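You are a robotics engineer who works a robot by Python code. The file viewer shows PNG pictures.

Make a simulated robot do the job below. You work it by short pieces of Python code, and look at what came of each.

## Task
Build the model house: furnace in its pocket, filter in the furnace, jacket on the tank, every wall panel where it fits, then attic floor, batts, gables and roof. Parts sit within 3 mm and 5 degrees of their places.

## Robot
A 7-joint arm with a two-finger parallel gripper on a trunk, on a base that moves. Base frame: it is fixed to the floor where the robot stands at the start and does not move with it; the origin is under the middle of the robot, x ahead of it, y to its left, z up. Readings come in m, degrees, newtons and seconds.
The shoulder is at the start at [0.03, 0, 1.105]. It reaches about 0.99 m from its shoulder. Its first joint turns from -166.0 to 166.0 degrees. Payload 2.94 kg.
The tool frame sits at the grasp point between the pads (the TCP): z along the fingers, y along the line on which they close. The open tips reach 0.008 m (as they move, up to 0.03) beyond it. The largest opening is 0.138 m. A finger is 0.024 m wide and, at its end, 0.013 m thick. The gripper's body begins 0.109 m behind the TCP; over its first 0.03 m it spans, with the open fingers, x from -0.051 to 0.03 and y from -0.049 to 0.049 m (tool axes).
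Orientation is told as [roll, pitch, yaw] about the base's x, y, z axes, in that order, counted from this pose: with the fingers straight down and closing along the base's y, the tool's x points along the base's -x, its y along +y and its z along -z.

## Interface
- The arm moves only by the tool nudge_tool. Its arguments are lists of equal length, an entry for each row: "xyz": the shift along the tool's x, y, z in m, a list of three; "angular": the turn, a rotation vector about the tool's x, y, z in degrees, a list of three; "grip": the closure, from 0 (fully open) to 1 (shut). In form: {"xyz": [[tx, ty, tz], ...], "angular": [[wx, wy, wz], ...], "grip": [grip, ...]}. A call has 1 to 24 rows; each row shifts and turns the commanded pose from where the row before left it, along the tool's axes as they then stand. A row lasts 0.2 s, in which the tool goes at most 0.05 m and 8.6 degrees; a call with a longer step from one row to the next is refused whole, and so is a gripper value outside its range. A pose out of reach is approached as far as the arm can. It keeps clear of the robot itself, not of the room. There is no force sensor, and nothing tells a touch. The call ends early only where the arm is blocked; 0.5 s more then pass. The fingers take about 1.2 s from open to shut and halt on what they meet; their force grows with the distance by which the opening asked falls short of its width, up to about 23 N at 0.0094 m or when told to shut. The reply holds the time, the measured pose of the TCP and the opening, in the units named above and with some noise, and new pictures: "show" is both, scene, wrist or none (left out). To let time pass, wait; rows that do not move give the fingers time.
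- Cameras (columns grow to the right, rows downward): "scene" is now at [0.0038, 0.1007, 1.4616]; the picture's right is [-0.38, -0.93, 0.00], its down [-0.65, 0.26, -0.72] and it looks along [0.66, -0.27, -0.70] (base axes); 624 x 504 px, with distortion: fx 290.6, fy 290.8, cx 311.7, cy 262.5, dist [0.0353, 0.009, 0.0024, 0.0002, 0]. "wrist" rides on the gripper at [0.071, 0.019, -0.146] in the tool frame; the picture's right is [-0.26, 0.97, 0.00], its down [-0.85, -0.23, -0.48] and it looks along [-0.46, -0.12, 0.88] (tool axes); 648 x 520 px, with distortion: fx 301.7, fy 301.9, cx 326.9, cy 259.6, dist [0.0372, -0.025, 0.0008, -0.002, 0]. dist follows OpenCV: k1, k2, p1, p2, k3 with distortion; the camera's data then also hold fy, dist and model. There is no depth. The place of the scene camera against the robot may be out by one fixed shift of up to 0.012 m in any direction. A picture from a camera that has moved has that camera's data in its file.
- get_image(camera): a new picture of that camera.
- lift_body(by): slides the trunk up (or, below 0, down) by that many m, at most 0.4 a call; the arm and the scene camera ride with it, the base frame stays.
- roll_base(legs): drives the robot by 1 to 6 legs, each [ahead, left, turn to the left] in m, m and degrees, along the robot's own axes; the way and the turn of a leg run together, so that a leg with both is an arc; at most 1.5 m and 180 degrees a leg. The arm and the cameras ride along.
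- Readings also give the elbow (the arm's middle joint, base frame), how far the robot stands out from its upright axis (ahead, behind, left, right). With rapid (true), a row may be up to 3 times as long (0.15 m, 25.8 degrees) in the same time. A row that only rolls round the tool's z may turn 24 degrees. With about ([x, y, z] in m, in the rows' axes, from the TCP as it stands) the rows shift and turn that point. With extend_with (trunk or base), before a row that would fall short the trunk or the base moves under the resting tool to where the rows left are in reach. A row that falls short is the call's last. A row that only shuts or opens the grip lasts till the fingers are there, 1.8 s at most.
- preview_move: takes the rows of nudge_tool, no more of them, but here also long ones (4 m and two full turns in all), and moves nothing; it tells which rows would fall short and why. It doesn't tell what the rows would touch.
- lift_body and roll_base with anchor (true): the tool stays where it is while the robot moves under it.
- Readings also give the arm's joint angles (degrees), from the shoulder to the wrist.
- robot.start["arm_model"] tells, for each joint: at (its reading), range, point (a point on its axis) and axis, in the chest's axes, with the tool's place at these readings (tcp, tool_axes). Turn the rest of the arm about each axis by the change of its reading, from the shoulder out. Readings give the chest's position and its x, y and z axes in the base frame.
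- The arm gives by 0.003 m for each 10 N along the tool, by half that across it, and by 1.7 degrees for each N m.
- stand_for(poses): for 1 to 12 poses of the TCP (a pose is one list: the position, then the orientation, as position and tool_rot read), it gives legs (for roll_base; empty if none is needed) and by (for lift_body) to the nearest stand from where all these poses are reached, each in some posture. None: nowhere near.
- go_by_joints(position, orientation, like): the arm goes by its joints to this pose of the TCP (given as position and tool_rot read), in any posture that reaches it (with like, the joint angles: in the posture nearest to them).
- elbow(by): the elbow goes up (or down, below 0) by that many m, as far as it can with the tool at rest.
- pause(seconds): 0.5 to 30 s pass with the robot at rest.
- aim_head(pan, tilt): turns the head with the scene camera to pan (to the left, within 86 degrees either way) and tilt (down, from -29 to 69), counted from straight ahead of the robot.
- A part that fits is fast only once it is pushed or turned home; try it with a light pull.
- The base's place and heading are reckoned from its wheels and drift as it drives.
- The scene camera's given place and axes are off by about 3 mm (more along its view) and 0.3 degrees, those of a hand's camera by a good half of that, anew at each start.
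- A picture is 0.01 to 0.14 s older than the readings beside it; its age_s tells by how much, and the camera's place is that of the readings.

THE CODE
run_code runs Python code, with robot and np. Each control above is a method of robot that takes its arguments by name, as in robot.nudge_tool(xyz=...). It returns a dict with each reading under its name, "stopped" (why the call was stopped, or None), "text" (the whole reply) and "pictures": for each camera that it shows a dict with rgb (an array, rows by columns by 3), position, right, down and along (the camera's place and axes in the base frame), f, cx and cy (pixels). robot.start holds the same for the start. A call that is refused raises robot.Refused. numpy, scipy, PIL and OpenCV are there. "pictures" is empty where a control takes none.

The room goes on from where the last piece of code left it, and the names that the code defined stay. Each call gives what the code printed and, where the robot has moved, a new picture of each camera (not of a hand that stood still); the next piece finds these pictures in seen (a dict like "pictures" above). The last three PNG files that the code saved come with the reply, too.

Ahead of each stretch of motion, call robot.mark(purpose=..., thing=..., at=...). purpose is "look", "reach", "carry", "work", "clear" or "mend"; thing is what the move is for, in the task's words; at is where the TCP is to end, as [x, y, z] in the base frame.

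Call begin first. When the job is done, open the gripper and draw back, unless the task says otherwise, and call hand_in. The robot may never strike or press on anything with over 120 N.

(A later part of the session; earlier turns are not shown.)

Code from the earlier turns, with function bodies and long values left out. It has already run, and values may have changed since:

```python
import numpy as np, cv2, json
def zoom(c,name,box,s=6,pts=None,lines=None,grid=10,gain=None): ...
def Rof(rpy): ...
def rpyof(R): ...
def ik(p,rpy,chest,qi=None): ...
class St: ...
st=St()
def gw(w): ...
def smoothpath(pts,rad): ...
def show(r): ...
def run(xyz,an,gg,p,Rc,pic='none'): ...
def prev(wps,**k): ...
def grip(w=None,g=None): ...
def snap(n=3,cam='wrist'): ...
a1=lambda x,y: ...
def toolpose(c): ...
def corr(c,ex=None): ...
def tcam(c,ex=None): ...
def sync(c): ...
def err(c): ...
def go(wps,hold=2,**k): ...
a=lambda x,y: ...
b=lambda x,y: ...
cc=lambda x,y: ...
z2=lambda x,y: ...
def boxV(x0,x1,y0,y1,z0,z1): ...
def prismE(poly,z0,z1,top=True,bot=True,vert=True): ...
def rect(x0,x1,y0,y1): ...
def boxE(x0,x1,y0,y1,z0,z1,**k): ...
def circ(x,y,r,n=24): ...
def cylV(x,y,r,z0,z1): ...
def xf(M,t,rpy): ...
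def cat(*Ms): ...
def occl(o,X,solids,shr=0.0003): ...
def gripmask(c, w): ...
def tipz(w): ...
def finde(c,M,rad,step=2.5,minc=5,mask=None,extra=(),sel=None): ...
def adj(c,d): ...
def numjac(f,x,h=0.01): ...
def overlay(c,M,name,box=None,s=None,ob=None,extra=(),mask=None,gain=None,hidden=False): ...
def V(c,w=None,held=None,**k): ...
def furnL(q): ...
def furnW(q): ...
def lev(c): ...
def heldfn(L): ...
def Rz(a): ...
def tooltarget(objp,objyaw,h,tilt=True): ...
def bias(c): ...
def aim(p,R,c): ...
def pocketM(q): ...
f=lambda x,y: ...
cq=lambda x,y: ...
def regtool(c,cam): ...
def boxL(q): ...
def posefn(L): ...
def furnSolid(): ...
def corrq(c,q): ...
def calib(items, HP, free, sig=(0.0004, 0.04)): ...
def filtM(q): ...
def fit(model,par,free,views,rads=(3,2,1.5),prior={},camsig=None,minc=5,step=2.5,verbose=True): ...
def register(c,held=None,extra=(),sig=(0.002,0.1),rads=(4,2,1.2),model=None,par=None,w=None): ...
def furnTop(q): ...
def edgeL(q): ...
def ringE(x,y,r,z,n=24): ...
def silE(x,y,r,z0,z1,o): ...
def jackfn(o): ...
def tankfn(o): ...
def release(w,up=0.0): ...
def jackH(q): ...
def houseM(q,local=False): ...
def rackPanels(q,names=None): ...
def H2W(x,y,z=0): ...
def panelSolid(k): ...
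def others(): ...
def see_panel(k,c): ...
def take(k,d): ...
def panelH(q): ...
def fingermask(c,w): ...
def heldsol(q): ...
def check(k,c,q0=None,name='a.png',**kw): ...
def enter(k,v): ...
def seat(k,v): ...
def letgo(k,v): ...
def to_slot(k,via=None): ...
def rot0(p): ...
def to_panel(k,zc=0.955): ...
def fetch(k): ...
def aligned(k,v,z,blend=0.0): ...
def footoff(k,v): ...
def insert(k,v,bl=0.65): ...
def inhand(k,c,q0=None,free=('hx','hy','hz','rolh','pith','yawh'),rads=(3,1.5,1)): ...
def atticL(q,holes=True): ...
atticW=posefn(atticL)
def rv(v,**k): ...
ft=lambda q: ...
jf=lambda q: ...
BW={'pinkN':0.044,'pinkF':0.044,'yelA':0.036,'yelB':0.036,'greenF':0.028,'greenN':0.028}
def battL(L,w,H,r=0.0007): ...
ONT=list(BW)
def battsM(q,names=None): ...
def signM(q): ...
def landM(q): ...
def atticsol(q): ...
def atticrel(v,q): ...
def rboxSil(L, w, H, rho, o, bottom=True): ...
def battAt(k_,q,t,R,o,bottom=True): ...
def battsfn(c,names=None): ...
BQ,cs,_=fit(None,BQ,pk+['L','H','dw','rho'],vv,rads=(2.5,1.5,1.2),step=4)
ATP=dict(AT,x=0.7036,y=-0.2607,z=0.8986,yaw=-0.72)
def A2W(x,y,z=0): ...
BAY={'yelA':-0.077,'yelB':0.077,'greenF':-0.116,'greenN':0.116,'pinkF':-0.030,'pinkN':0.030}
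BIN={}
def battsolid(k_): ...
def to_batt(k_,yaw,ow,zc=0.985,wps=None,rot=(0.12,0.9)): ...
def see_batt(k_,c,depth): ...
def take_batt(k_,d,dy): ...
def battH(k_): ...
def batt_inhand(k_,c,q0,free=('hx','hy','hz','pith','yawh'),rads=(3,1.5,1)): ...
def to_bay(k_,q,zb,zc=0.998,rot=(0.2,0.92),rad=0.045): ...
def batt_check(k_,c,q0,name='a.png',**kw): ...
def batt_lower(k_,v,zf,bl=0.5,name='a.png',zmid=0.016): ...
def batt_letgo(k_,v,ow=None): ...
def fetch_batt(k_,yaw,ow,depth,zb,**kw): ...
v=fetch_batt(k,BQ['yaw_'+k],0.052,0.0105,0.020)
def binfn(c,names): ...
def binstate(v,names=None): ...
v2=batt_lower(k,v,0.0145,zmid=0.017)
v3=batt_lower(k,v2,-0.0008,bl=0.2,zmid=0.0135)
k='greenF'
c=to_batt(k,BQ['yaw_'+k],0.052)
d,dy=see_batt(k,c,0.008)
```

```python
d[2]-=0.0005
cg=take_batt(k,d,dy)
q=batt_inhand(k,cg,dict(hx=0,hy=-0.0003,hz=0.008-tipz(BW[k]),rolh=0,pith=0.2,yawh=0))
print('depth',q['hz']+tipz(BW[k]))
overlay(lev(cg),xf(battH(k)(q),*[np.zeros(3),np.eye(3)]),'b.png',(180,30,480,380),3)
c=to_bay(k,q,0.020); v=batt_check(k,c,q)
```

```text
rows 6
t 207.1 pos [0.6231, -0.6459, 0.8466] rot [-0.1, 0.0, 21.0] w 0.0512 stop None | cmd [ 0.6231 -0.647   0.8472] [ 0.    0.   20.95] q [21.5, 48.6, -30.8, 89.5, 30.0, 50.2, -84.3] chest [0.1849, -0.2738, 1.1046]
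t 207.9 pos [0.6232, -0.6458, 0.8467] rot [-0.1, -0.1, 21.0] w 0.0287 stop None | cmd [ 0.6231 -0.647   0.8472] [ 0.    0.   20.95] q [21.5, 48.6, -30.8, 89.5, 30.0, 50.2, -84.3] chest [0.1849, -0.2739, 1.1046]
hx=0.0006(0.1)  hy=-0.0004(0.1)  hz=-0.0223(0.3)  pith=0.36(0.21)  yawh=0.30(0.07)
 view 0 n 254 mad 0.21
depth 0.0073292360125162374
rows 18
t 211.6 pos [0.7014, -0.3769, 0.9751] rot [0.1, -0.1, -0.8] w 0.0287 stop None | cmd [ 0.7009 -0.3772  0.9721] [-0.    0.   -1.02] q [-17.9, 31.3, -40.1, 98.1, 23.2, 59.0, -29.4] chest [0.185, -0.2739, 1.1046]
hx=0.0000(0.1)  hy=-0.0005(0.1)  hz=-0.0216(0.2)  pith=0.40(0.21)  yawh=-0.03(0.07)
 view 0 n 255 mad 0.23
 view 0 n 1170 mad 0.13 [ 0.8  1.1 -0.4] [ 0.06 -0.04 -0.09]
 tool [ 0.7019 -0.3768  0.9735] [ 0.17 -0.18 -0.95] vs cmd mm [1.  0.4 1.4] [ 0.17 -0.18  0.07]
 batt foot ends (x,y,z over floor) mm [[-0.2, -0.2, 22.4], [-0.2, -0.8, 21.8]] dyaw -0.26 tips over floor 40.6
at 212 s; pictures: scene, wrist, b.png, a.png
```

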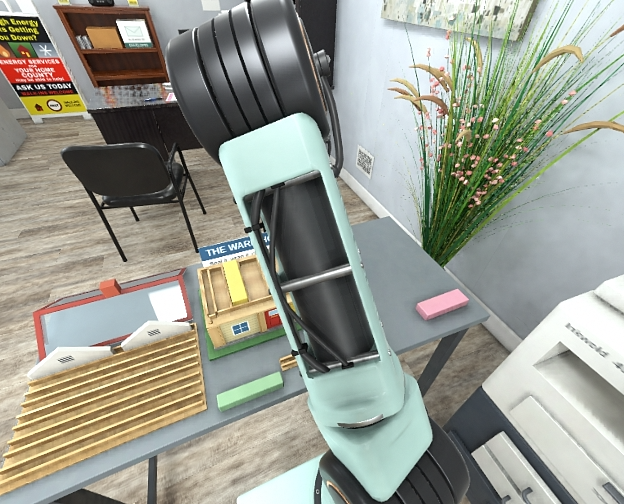

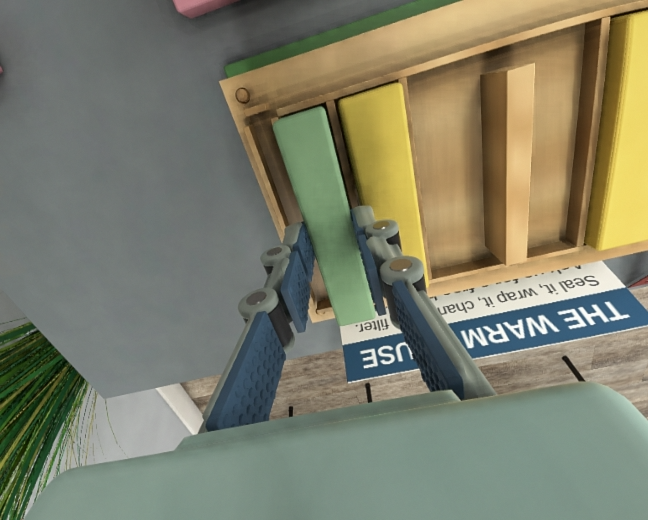

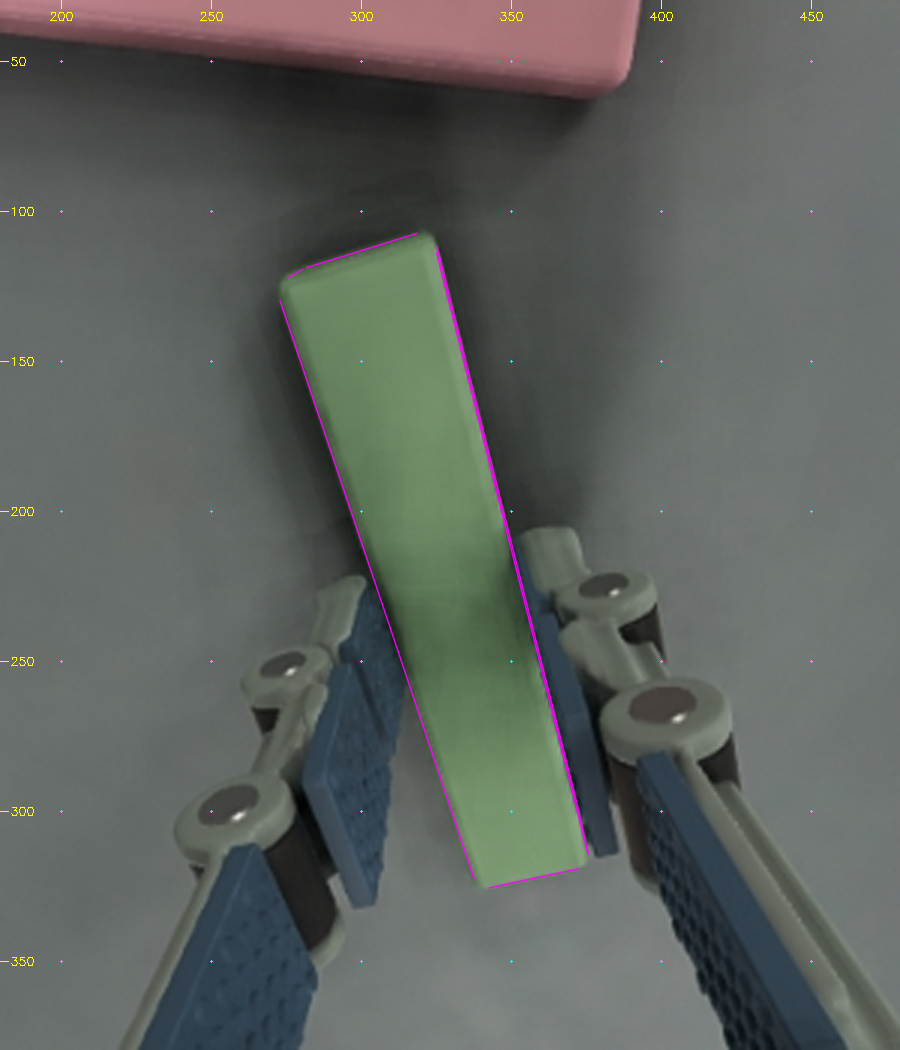

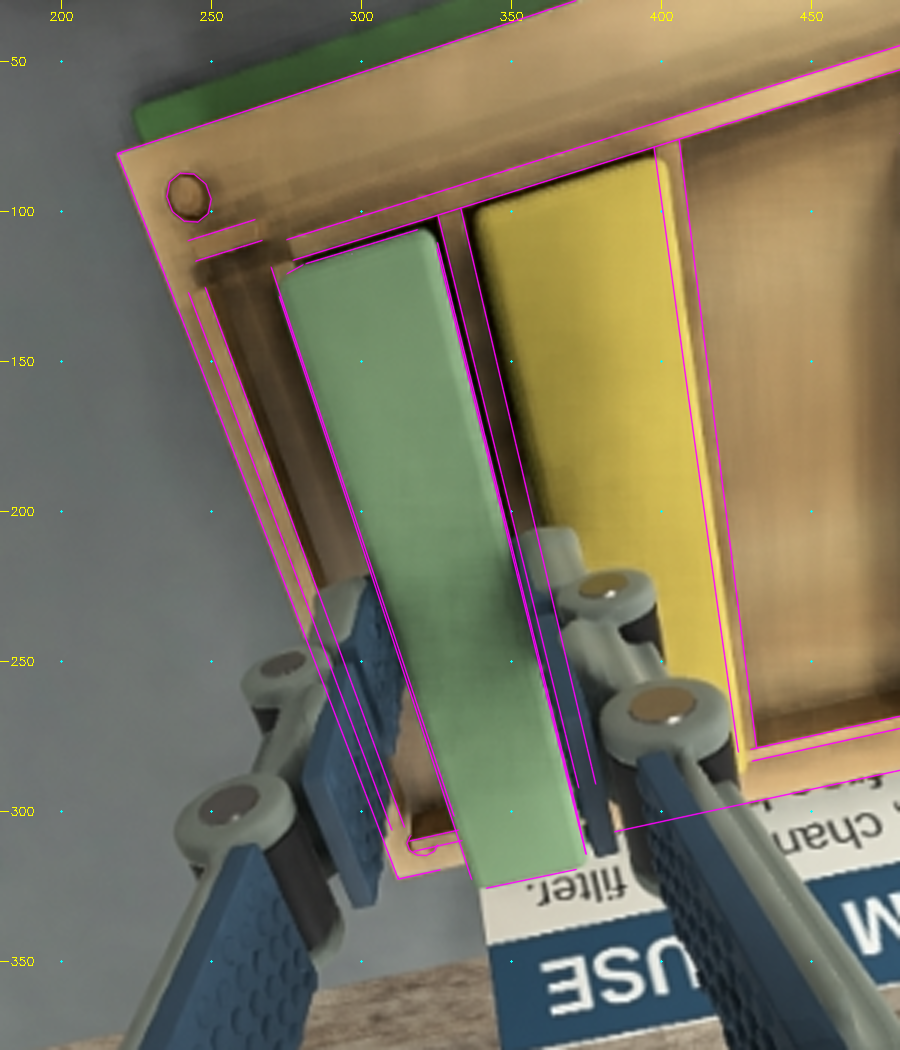

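```python
v2=batt_lower(k,v,0.0085,bl=0.5,zmid=0.016)
```

```text
t 213.3 pos [0.7017, -0.3752, 0.9597] rot [0.1, -0.1, -0.8] w 0.0287 stop None | cmd [ 0.7013 -0.377   0.9585] [-0.    0.   -1.02] q [-17.5, 32.3, -39.4, 99.1, 23.9, 57.2, -29.8] chest [0.185, -0.2739, 1.1046]
hx=0.0002(0.1)  hy=-0.0006(0.1)  hz=-0.0217(0.2)  pith=0.37(0.21)  yawh=-0.11(0.07)
 view 0 n 254 mad 0.19
 view 0 n 1173 mad 0.13 [-0.1  0.9 -0.7] [ 0.07 -0.05 -0.04]
 tool [ 0.7016 -0.3759  0.9597] [ 0.17 -0.18 -0.97] vs cmd mm [0.3 1.1 1.2] [ 0.17 -0.19  0.05]
 batt foot ends (x,y,z over floor) mm [[-0.4, 0.8, 8.5], [-0.4, -0.1, 8.0]] dyaw -0.35 tips over floor 26.9
at 213 s; pictures: scene, wrist, a.png
```

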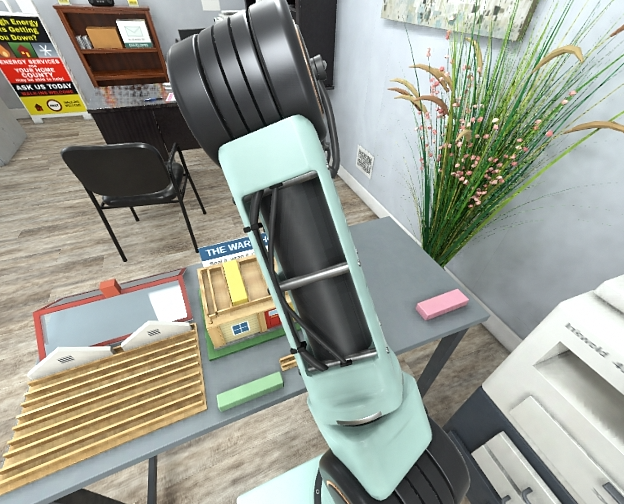

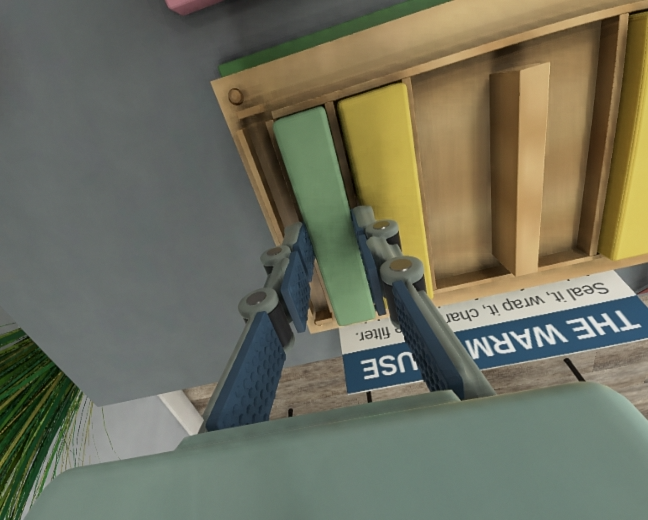

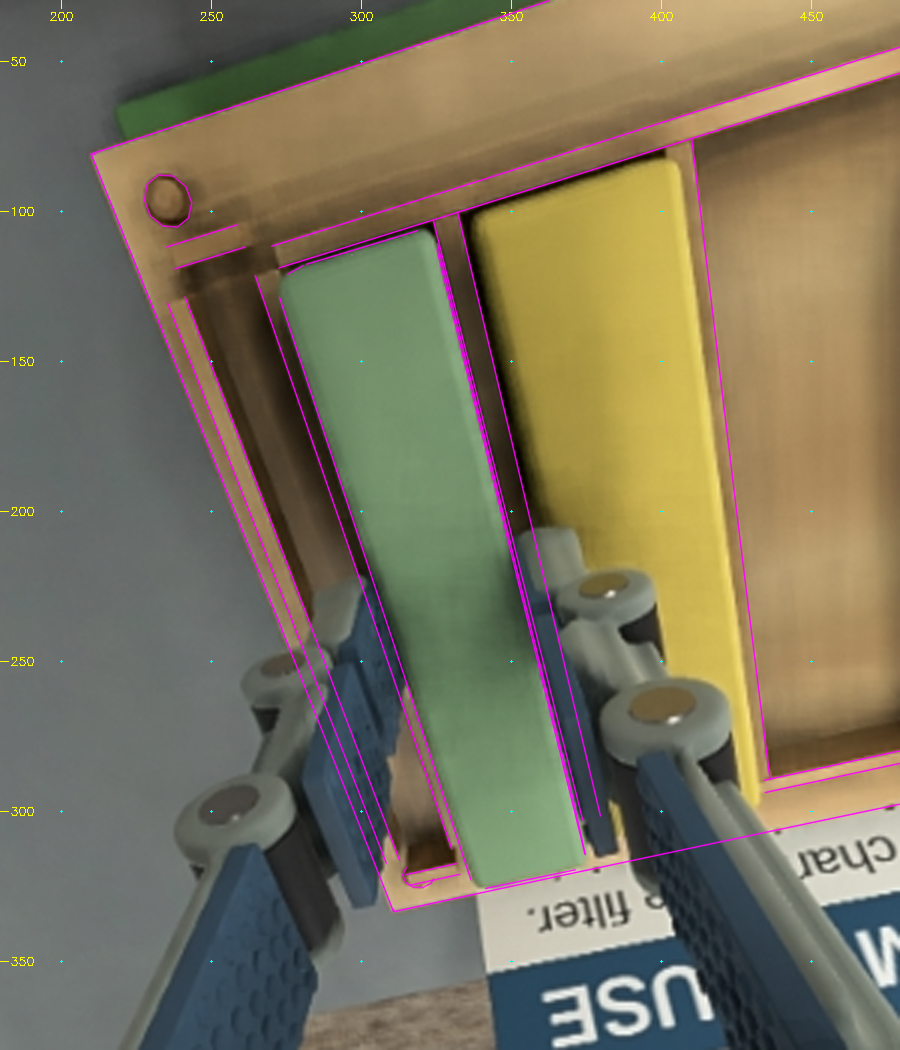

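```python
batt_letgo(k,v2)
c=snap(3)
ex=sum([battsolid(j) for j in BIN],[])
v=register(c,extra=ex,model=atticW,par=ATP,rads=(4,2,1.2))
qq=binstate(v,['greenF','yelA','yelB'])
overlay(v['c'],binfn(v['c'],['greenF','yelA','yelB'])(qq),'a.png',(180,30,480,380),3)
```

```text
t 213.9 pos [0.7012, -0.3751, 0.9595] rot [0.1, -0.1, -0.8] w 0.0373 stop None | cmd [ 0.7013 -0.377   0.9585] [-0.    0.   -1.02] q [-17.5, 32.2, -39.3, 99.2, 23.9, 57.1, -29.8] chest [0.185, -0.2739, 1.1046]
 view 0 n 1391 mad 0.16 [-0.1  1.  -0.7] [ 0.08 -0.05 -0.04]
 tool [ 0.7011 -0.3757  0.9595] [ 0.17 -0.17 -0.97] vs cmd mm [-0.3  1.3  1. ] [ 0.17 -0.17  0.05]
x_greenF=-0.0017(0.3)  y_greenF=0.0005(0.1)  z_greenF=0.0007(0.4)  yaw_greenF=-0.08(0.07)  x_yelA=0.0000(0.3)  y_yelA=0.0006(1.1)  z_yelA=0.0001(4.9)  yaw_yelA=-0.06(0.18)  x_yelB=0.0004(2.7)  y_yelB=-0.0010(3.2)  z_yelB=-0.0006(3.3)  yaw_yelB=0.11(2.10)
 view 0 n 237 mad 0.13
at 214 s; pictures: scene, wrist, a.png
```

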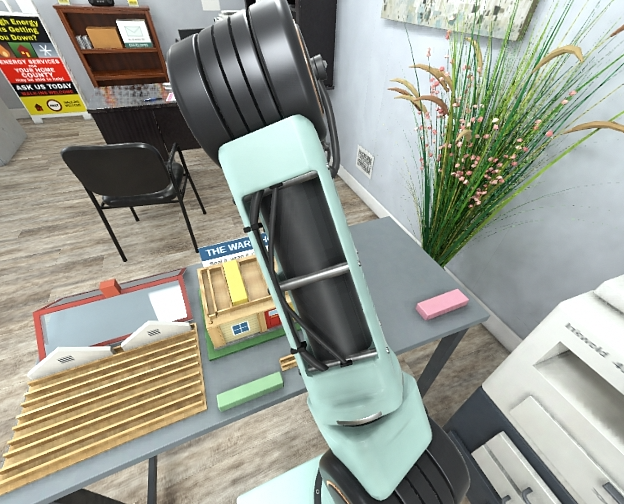

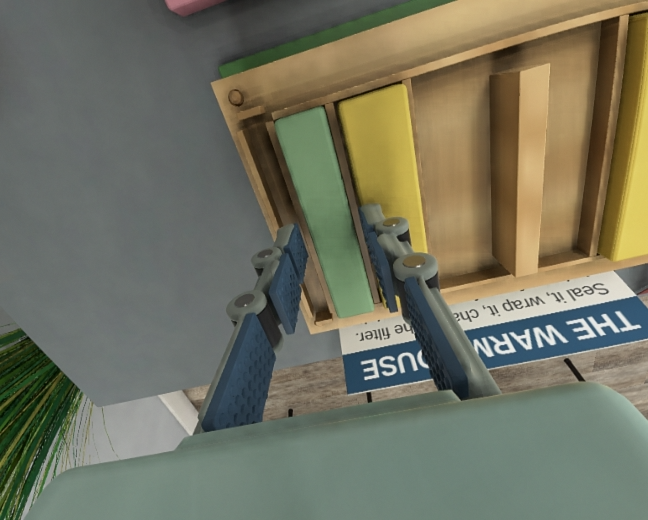

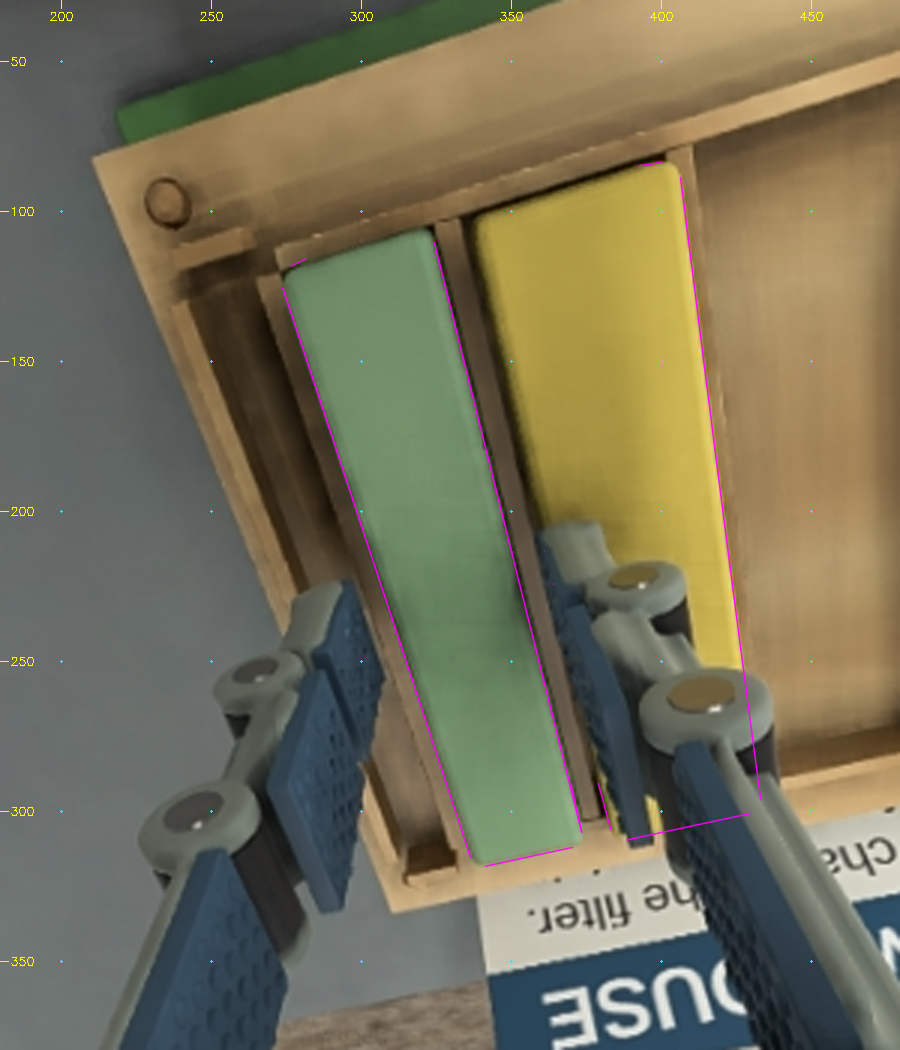

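```python
k='pinkF'
c=to_batt(k,BQ['yaw_'+k]-180,0.068)
d,dy=see_batt(k,c,0.006)
```

```text
rows 23
t 218.6 pos [0.5093, -0.6981, 0.8783] rot [0.0, 0.1, -89.4] w 0.0676 stop None | cmd [ 0.509  -0.6993  0.876 ] [  0.    -0.   -89.47] q [18.6, 50.1, -53.2, 97.8, 47.0, 57.2, 0.0] chest [0.185, -0.2739, 1.1049]
tool [ 0.5084 -0.6994  0.8783] [ 6.000e-02  1.000e-01 -8.928e+01] err mm [-0.6 -0.1  2.3] deg [ 0.1  -0.06  0.19]
x_pinkF=0.5087(0.1)  y_pinkF=-0.6996(0.3)  yaw_pinkF=90.60(0.07)  z=0.8001(0.4)
 view 0 n 204 mad 0.04
delta mm [  0.3  -0.2 -28.6] dyaw -0.12 moved mm -0.3 -0.3
at 219 s; pictures: scene, wrist, a.png
```

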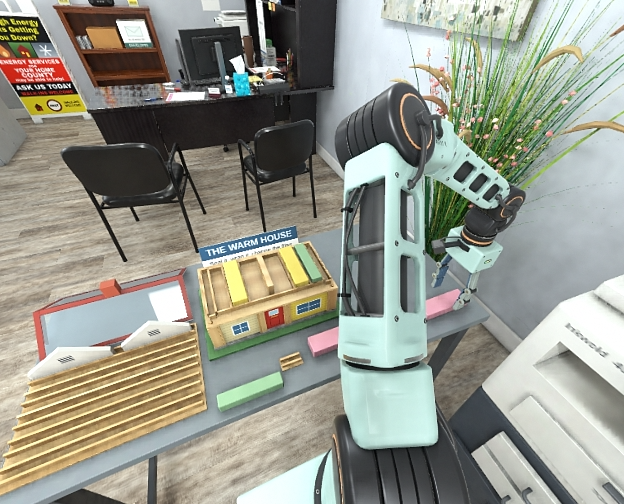

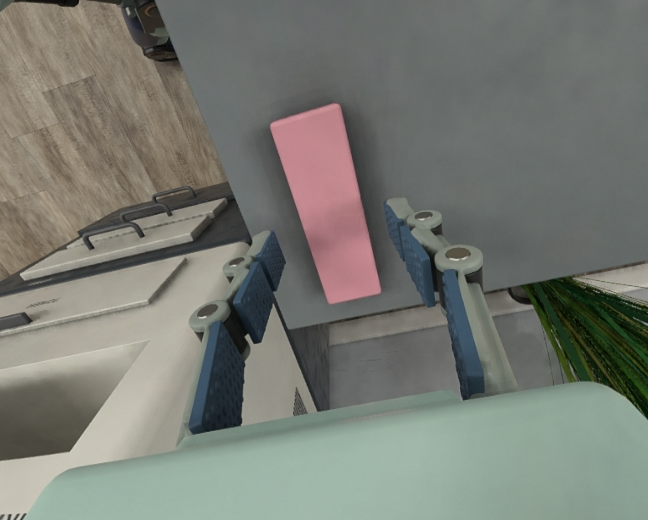

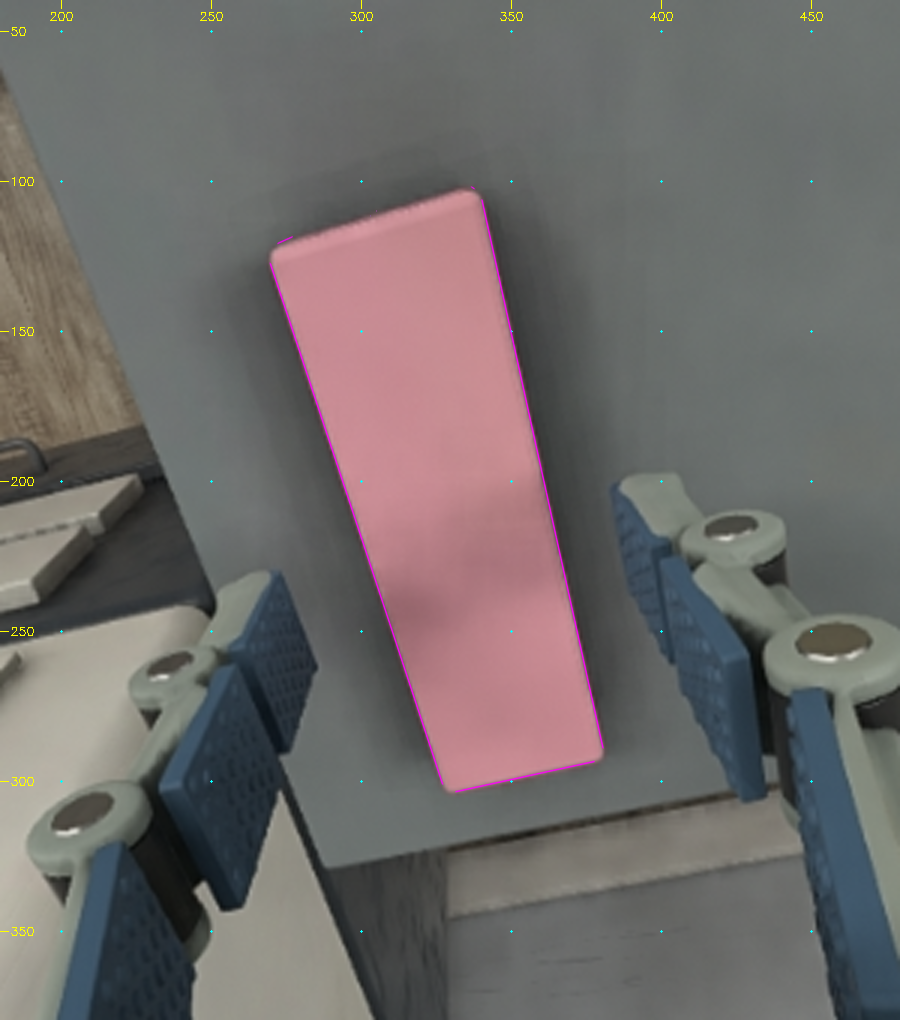

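```python
d[2]+=0.0017
go([st.p+d*[0.7,0.7,1]],v=0.012,v0=0.007,v1=0.003,acc=0.005,hold=2)
c=snap(4); err(c)
q=batt_inhand(k,c,dict(hx=0,hy=-0.0003,hz=0.006-tipz(BW[k]),rolh=0,pith=0.2,yawh=0))
print('depth',q['hz']+tipz(BW[k]), 'by pose',0.8255-(toolpose(c)[0][2]-tipz(BW[k])))
```

```text
rows 6
t 219.9 pos [0.5098, -0.6972, 0.8503] rot [0.1, 0.1, -89.4] w 0.0676 stop None | cmd [ 0.5092 -0.6994  0.8491] [  0.    -0.   -89.47] q [20.0, 52.3, -50.7, 98.2, 49.0, 54.4, -1.2] chest [0.1849, -0.2739, 1.1049]
tool [ 0.5092 -0.697   0.8502] [ 5.000e-02  7.000e-02 -8.932e+01] err mm [-0.   2.4  1.1] deg [ 0.08 -0.05  0.16]
hx=0.0017(0.1)  hy=0.0002(0.0)  hz=-0.0238(0.2)  pith=0.35(0.18)  yawh=-0.14(0.05)
 view 0 n 263 mad 0.09
depth 0.005028293871428811 by pose 0.00418300454845244
at 220 s; pictures: scene, wrist
```

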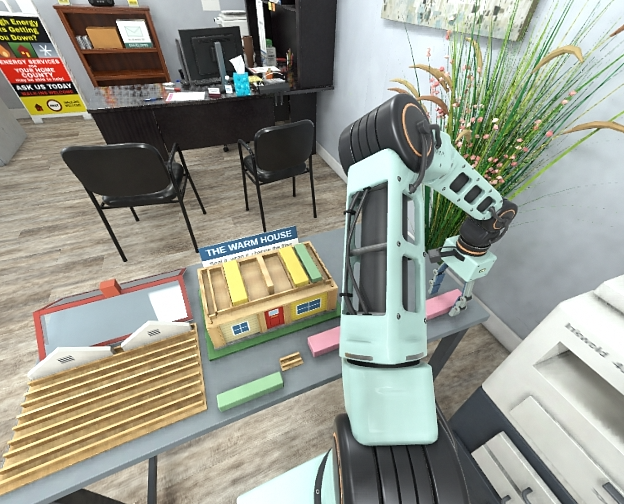

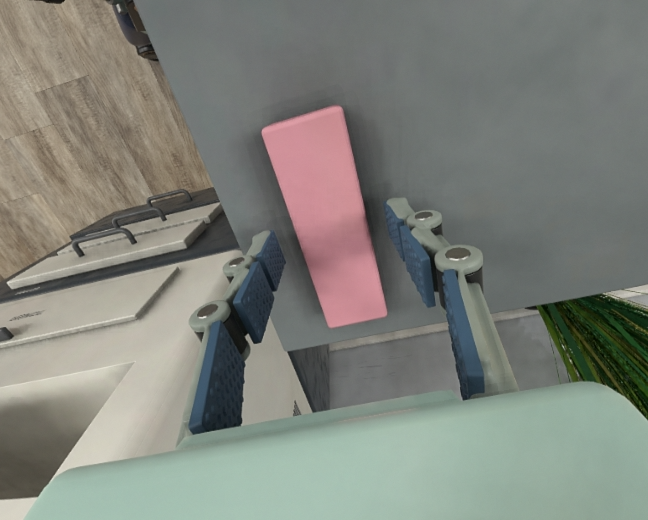

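```python
g_=gw(BW[k]-0.011)
r=run([[0,0,0.0007],[0,0,0]],[[0,0,0]]*2,[st.g,g_],st.p+st.R@[0,0,0.0007],st.R)
ONT.remove(k); cg=snap(3)
q=batt_inhand(k,cg,q)
print('depth',q['hz']+tipz(BW[k]), 'by pose',0.8255-(toolpose(cg)[0][2]-tipz(BW[k])))
overlay(lev(cg),battH(k)(q),'a.png',(180,30,480,380),3)
```

```text
t 220.8 pos [0.5097, -0.6972, 0.8506] rot [0.1, 0.1, -89.4] w 0.0443 stop None | cmd [ 0.5092 -0.6994  0.8484] [  0.    -0.   -89.47] q [20.0, 52.3, -50.7, 98.2, 49.0, 54.4, -1.3] chest [0.1848, -0.2737, 1.1049]
hx=0.0017(0.1)  hy=-0.0005(0.0)  hz=-0.0238(0.2)  pith=0.47(0.18)  yawh=-0.14(0.05)
 view 0 n 267 mad 0.11
depth 0.005035014334736243 by pose 0.0037847474145354942
at 221 s; pictures: scene, wrist, a.png
```

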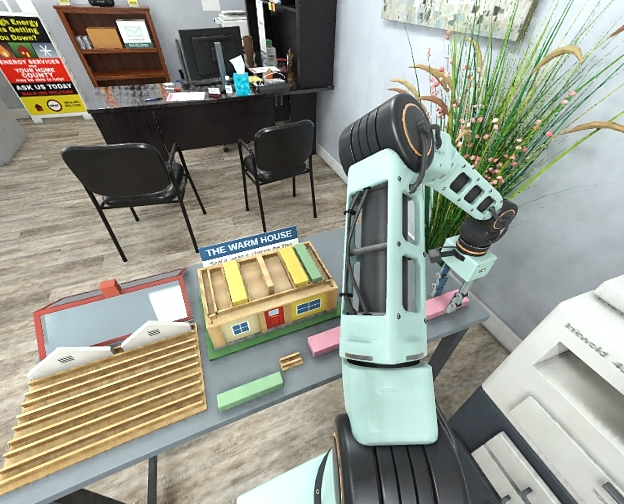

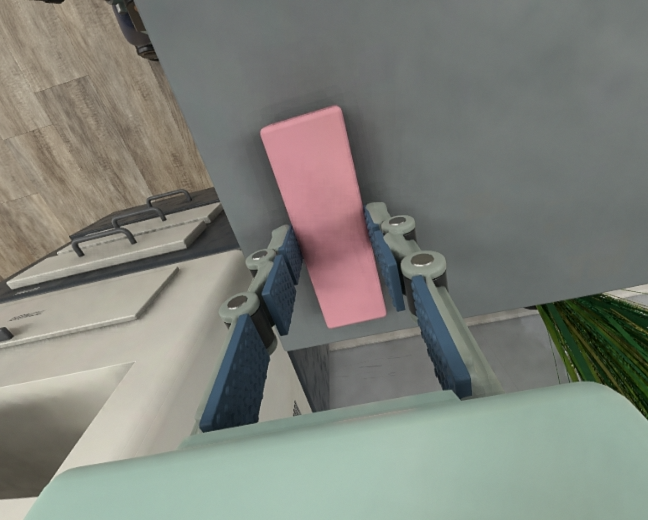

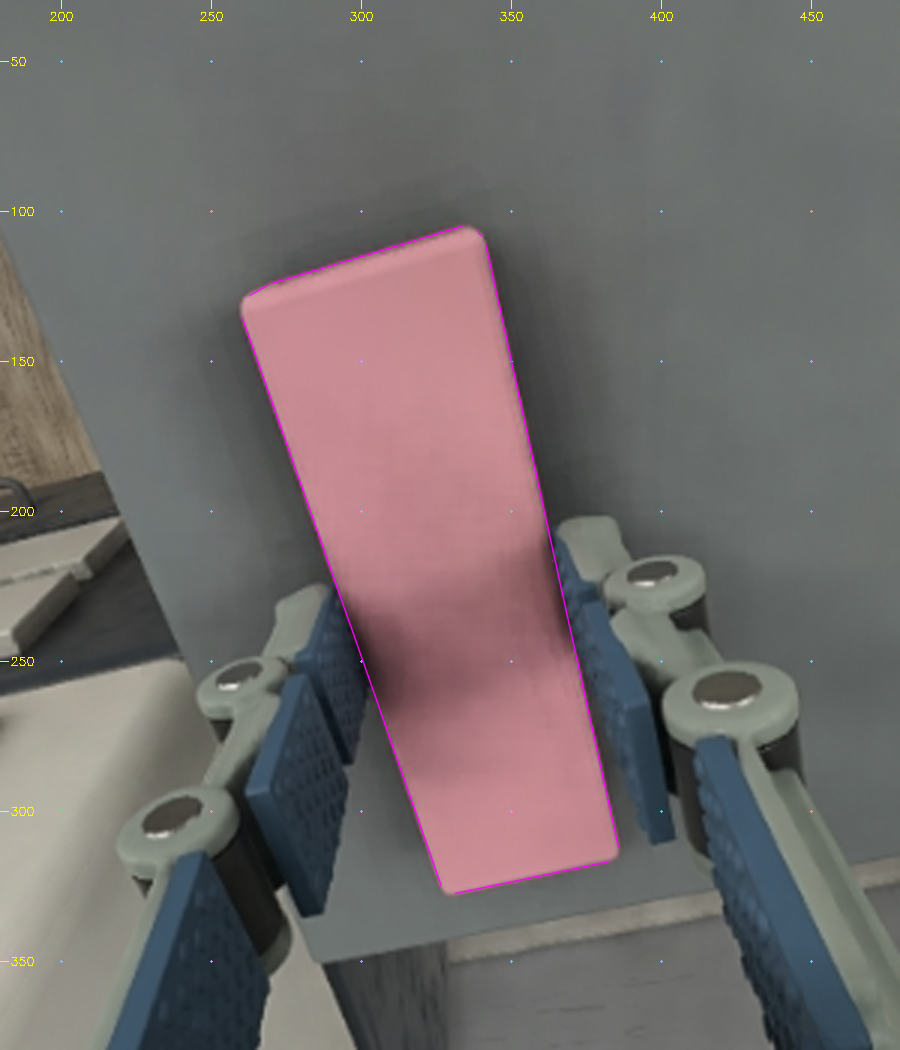

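```python
c=to_bay(k,q,0.036); v=batt_check(k,c,q)
```

```text
rows 26
t 226.3 pos [0.7015, -0.2907, 0.9915] rot [0.4, -0.1, -0.6] w 0.0443 stop None | cmd [ 0.7009 -0.2911  0.9896] [ 0.    0.   -0.58] q [-30.1, 28.7, -42.3, 99.5, 22.2, 60.3, -19.4] chest [0.1855, -0.2737, 1.1052]
hx=0.0015(0.1)  hy=-0.0003(0.0)  hz=-0.0236(0.2)  pith=0.17(0.19)  yawh=-0.11(0.06)
 view 0 n 266 mad 0.17
 view 0 n 1386 mad 0.11 [ 0.6 -0.3 -0.9] [-0.01 -0.02 -0.03]
 tool [ 0.7015 -0.2903  0.9909] [ 0.3  -0.13 -0.66] vs cmd mm [0.6 0.8 1.3] [ 0.3  -0.13 -0.08]
 batt foot ends (x,y,z over floor) mm [[-0.2, 0.4, 37.6], [-0.2, 0.3, 37.5]] dyaw -0.05 tips over floor 58.8
at 226 s; pictures: scene, wrist, a.png
```

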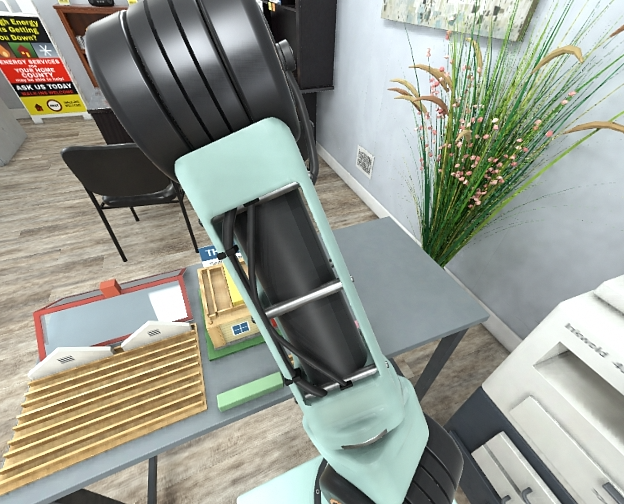

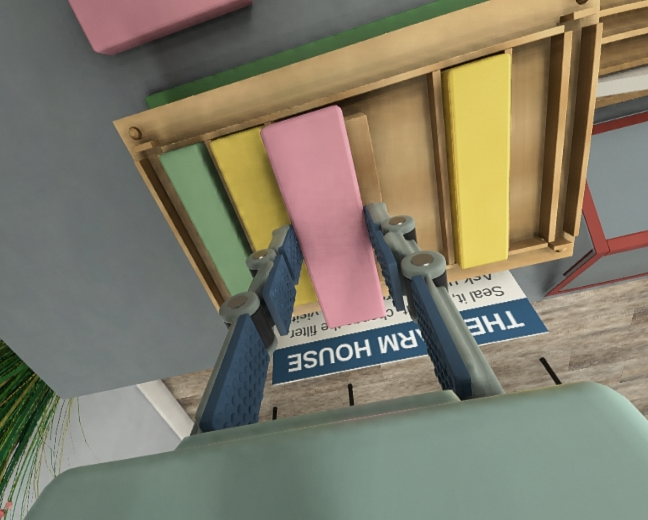

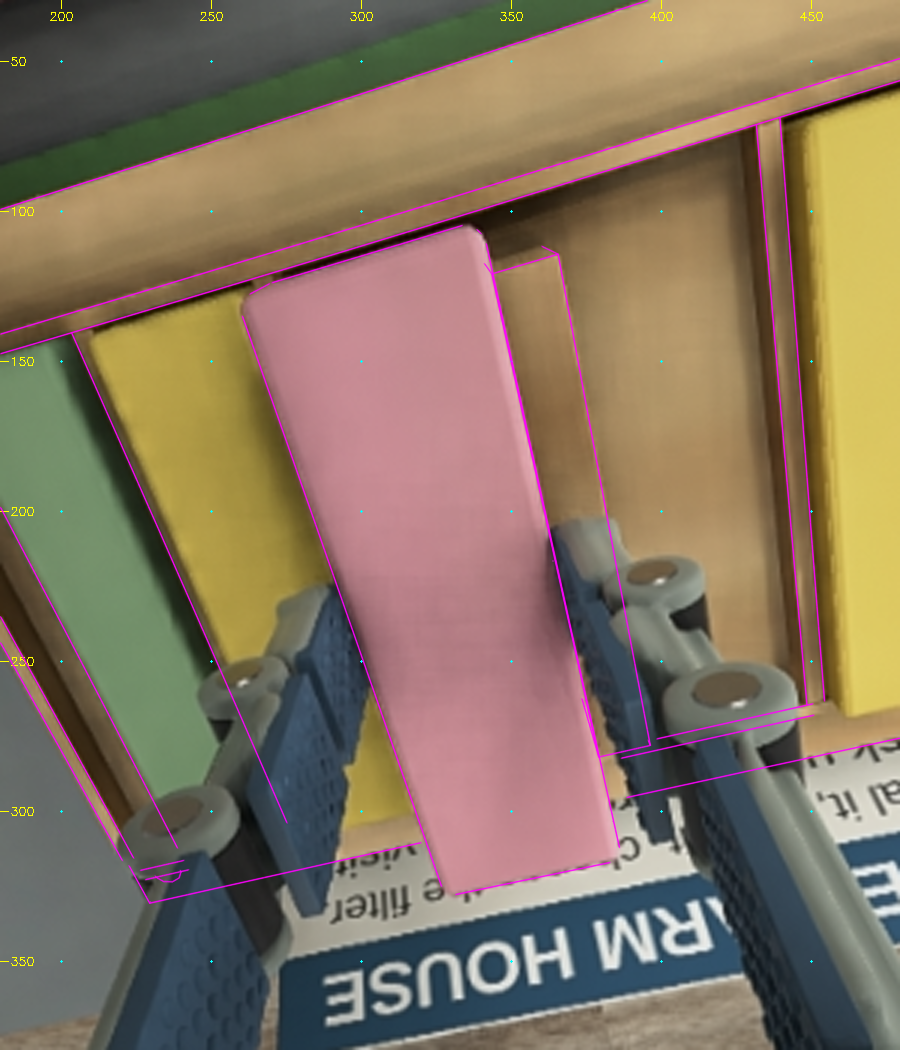

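```python
v2=batt_lower(k,v,0.0116,bl=0.5,zmid=0.0345)
```

```text
t 228.8 pos [0.7013, -0.2908, 0.9648] rot [0.3, -0.1, -0.7] w 0.0443 stop None | cmd [ 0.7011 -0.2915  0.9637] [ 0.    0.   -0.58] q [-29.1, 30.7, -40.8, 101.1, 23.7, 56.9, -20.3] chest [0.1854, -0.2738, 1.1053]
hx=0.0015(0.1)  hy=-0.0004(0.0)  hz=-0.0235(0.2)  pith=0.16(0.18)  yawh=-0.10(0.05)
 view 0 n 268 mad 0.06
 view 0 n 1460 mad 0.12 [ 1.1 -0.5  0.3] [ 0.12  0.03 -0.  ]
 tool [ 0.7015 -0.2902  0.9651] [ 0.26 -0.12 -0.76] vs cmd mm [0.4 1.2 1.4] [ 0.26 -0.12 -0.18]
 batt foot ends (x,y,z over floor) mm [[-0.2, 0.4, 11.8], [-0.2, 0.1, 11.7]] dyaw -0.14 tips over floor 33.0
at 229 s; pictures: scene, wrist, a.png
```

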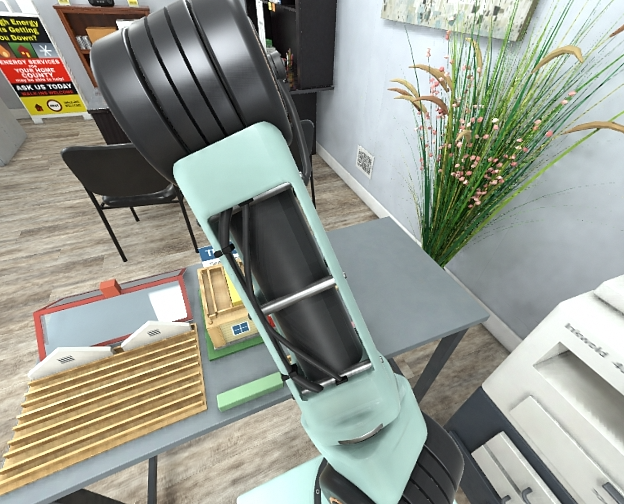

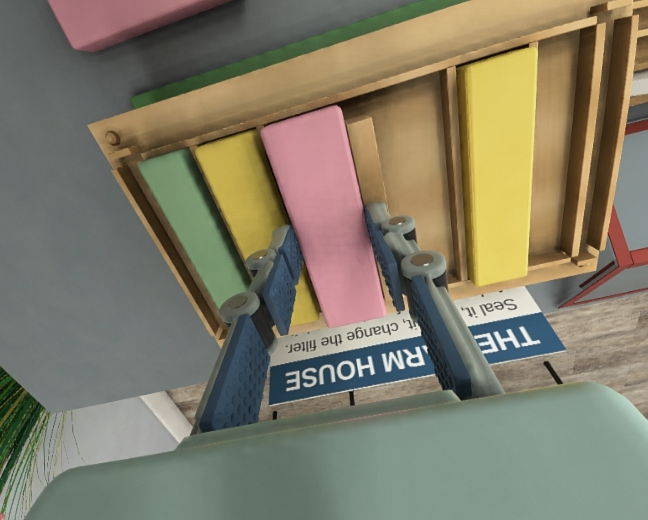

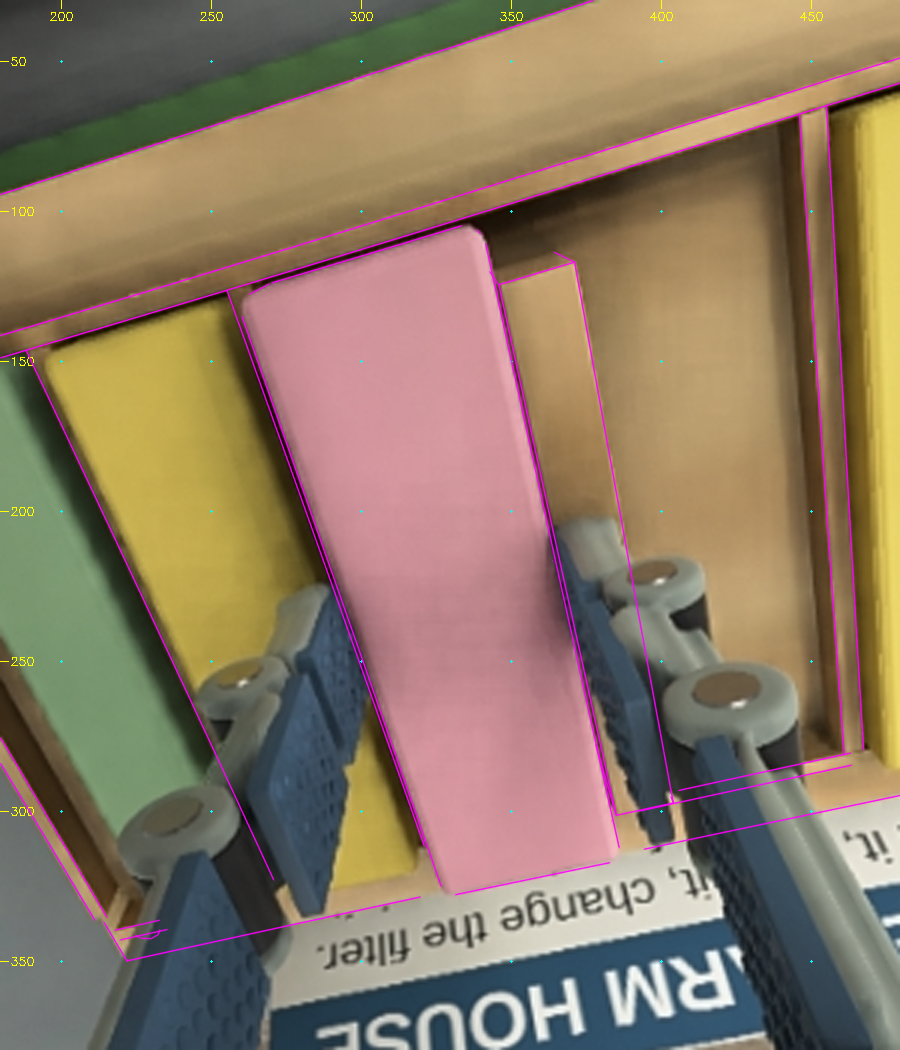

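```python
batt_letgo(k,v2)
def seat_check(names):
    c=snap(3)
    ex=sum([battsolid(j) for j in BIN],[])
    v=register(c,extra=ex,model=atticW,par=ATP,rads=(4,2,1.2))
    qq=binstate(v,names)
    overlay(v['c'],binfn(v['c'],names)(qq),'a.png',(120,30,560,380),2)
    return v,qq
v,qq=seat_check(['pinkF','greenF','yelA','yelB'])
```

```text
t 229.6 pos [0.7012, -0.2905, 0.9645] rot [0.3, 0.0, -0.7] w 0.0537 stop None | cmd [ 0.7011 -0.2915  0.9637] [ 0.    0.   -0.58] q [-29.0, 30.8, -40.8, 101.1, 23.7, 57.0, -20.3] chest [0.1854, -0.2736, 1.1052]
 view 0 n 1739 mad 0.14 [ 1.3 -0.3  0.4] [ 0.08  0.07 -0.  ]
 tool [ 0.7014 -0.2899  0.9648] [ 0.24 -0.03 -0.74] vs cmd mm [0.2 1.6 1.1] [ 0.24 -0.03 -0.16]
x_pinkF=-0.0053(0.1)  y_pinkF=0.0012(0.0)  z_pinkF=0.0052(0.2)  yaw_pinkF=0.07(0.07)  x_greenF=-0.0007(0.2)  y_greenF=0.0007(2.7)  z_greenF=-0.0005(4.2)  yaw_greenF=0.31(0.20)  x_yelA=0.0002(0.2)  y_yelA=-0.0013(0.3)  z_yelA=-0.0013(0.5)  yaw_yelA=0.05(0.25)  x_yelB=0.0005(0.2)  y_yelB=-0.0004(0.2)  z_yelB=-0.0009(0.3)  yaw_yelB=0.01(0.08)
 view 0 n 418 mad 0.09
at 230 s; pictures: scene, wrist, a.png
```

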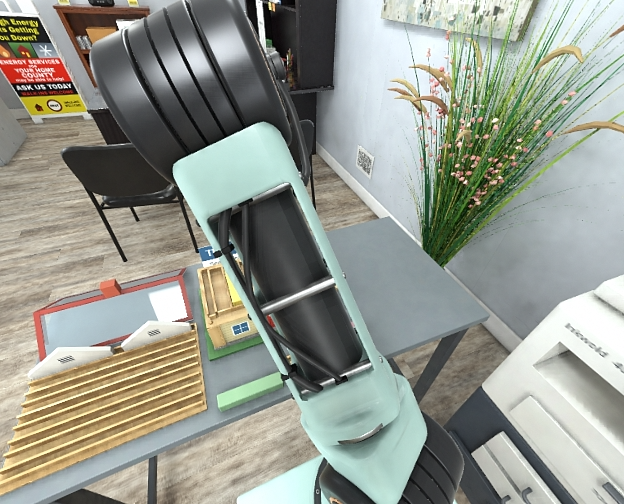

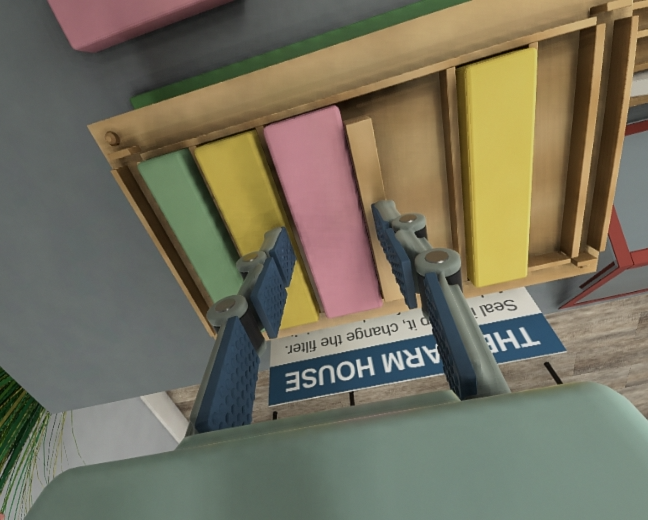

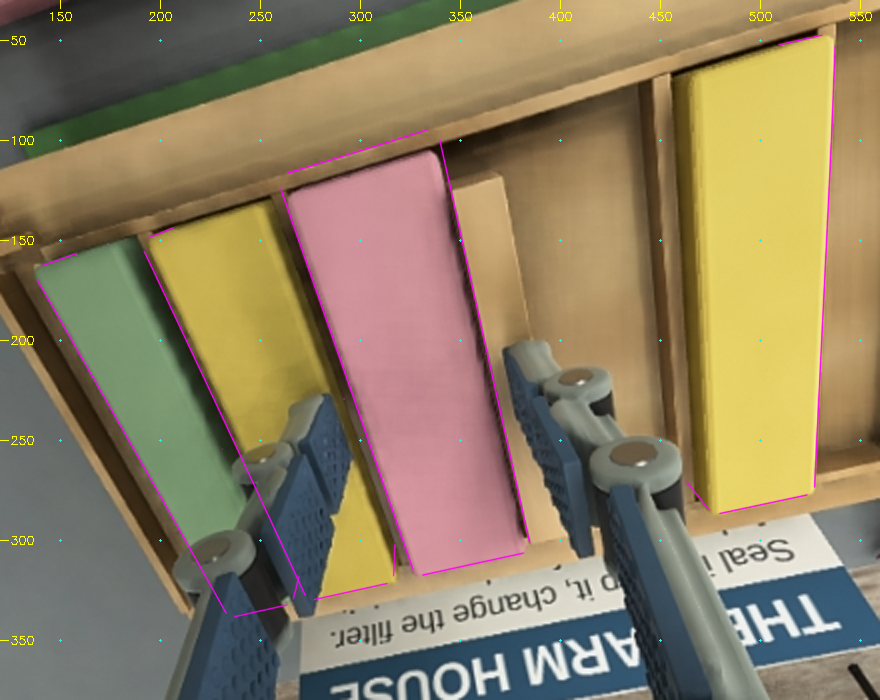

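```python
q0=dict(qq); q0.update(x_pinkF=0,y_pinkF=0,z_pinkF=-0.001,yaw_pinkF=0)
overlay(v['c'],binfn(v['c'],['pinkF'])(q0),'a.png',(230,80,410,340),4)
zoom(v['c'],'b.png',(230,80,410,340),4)
```

```text
at 230 s; pictures: a.png, b.png
```

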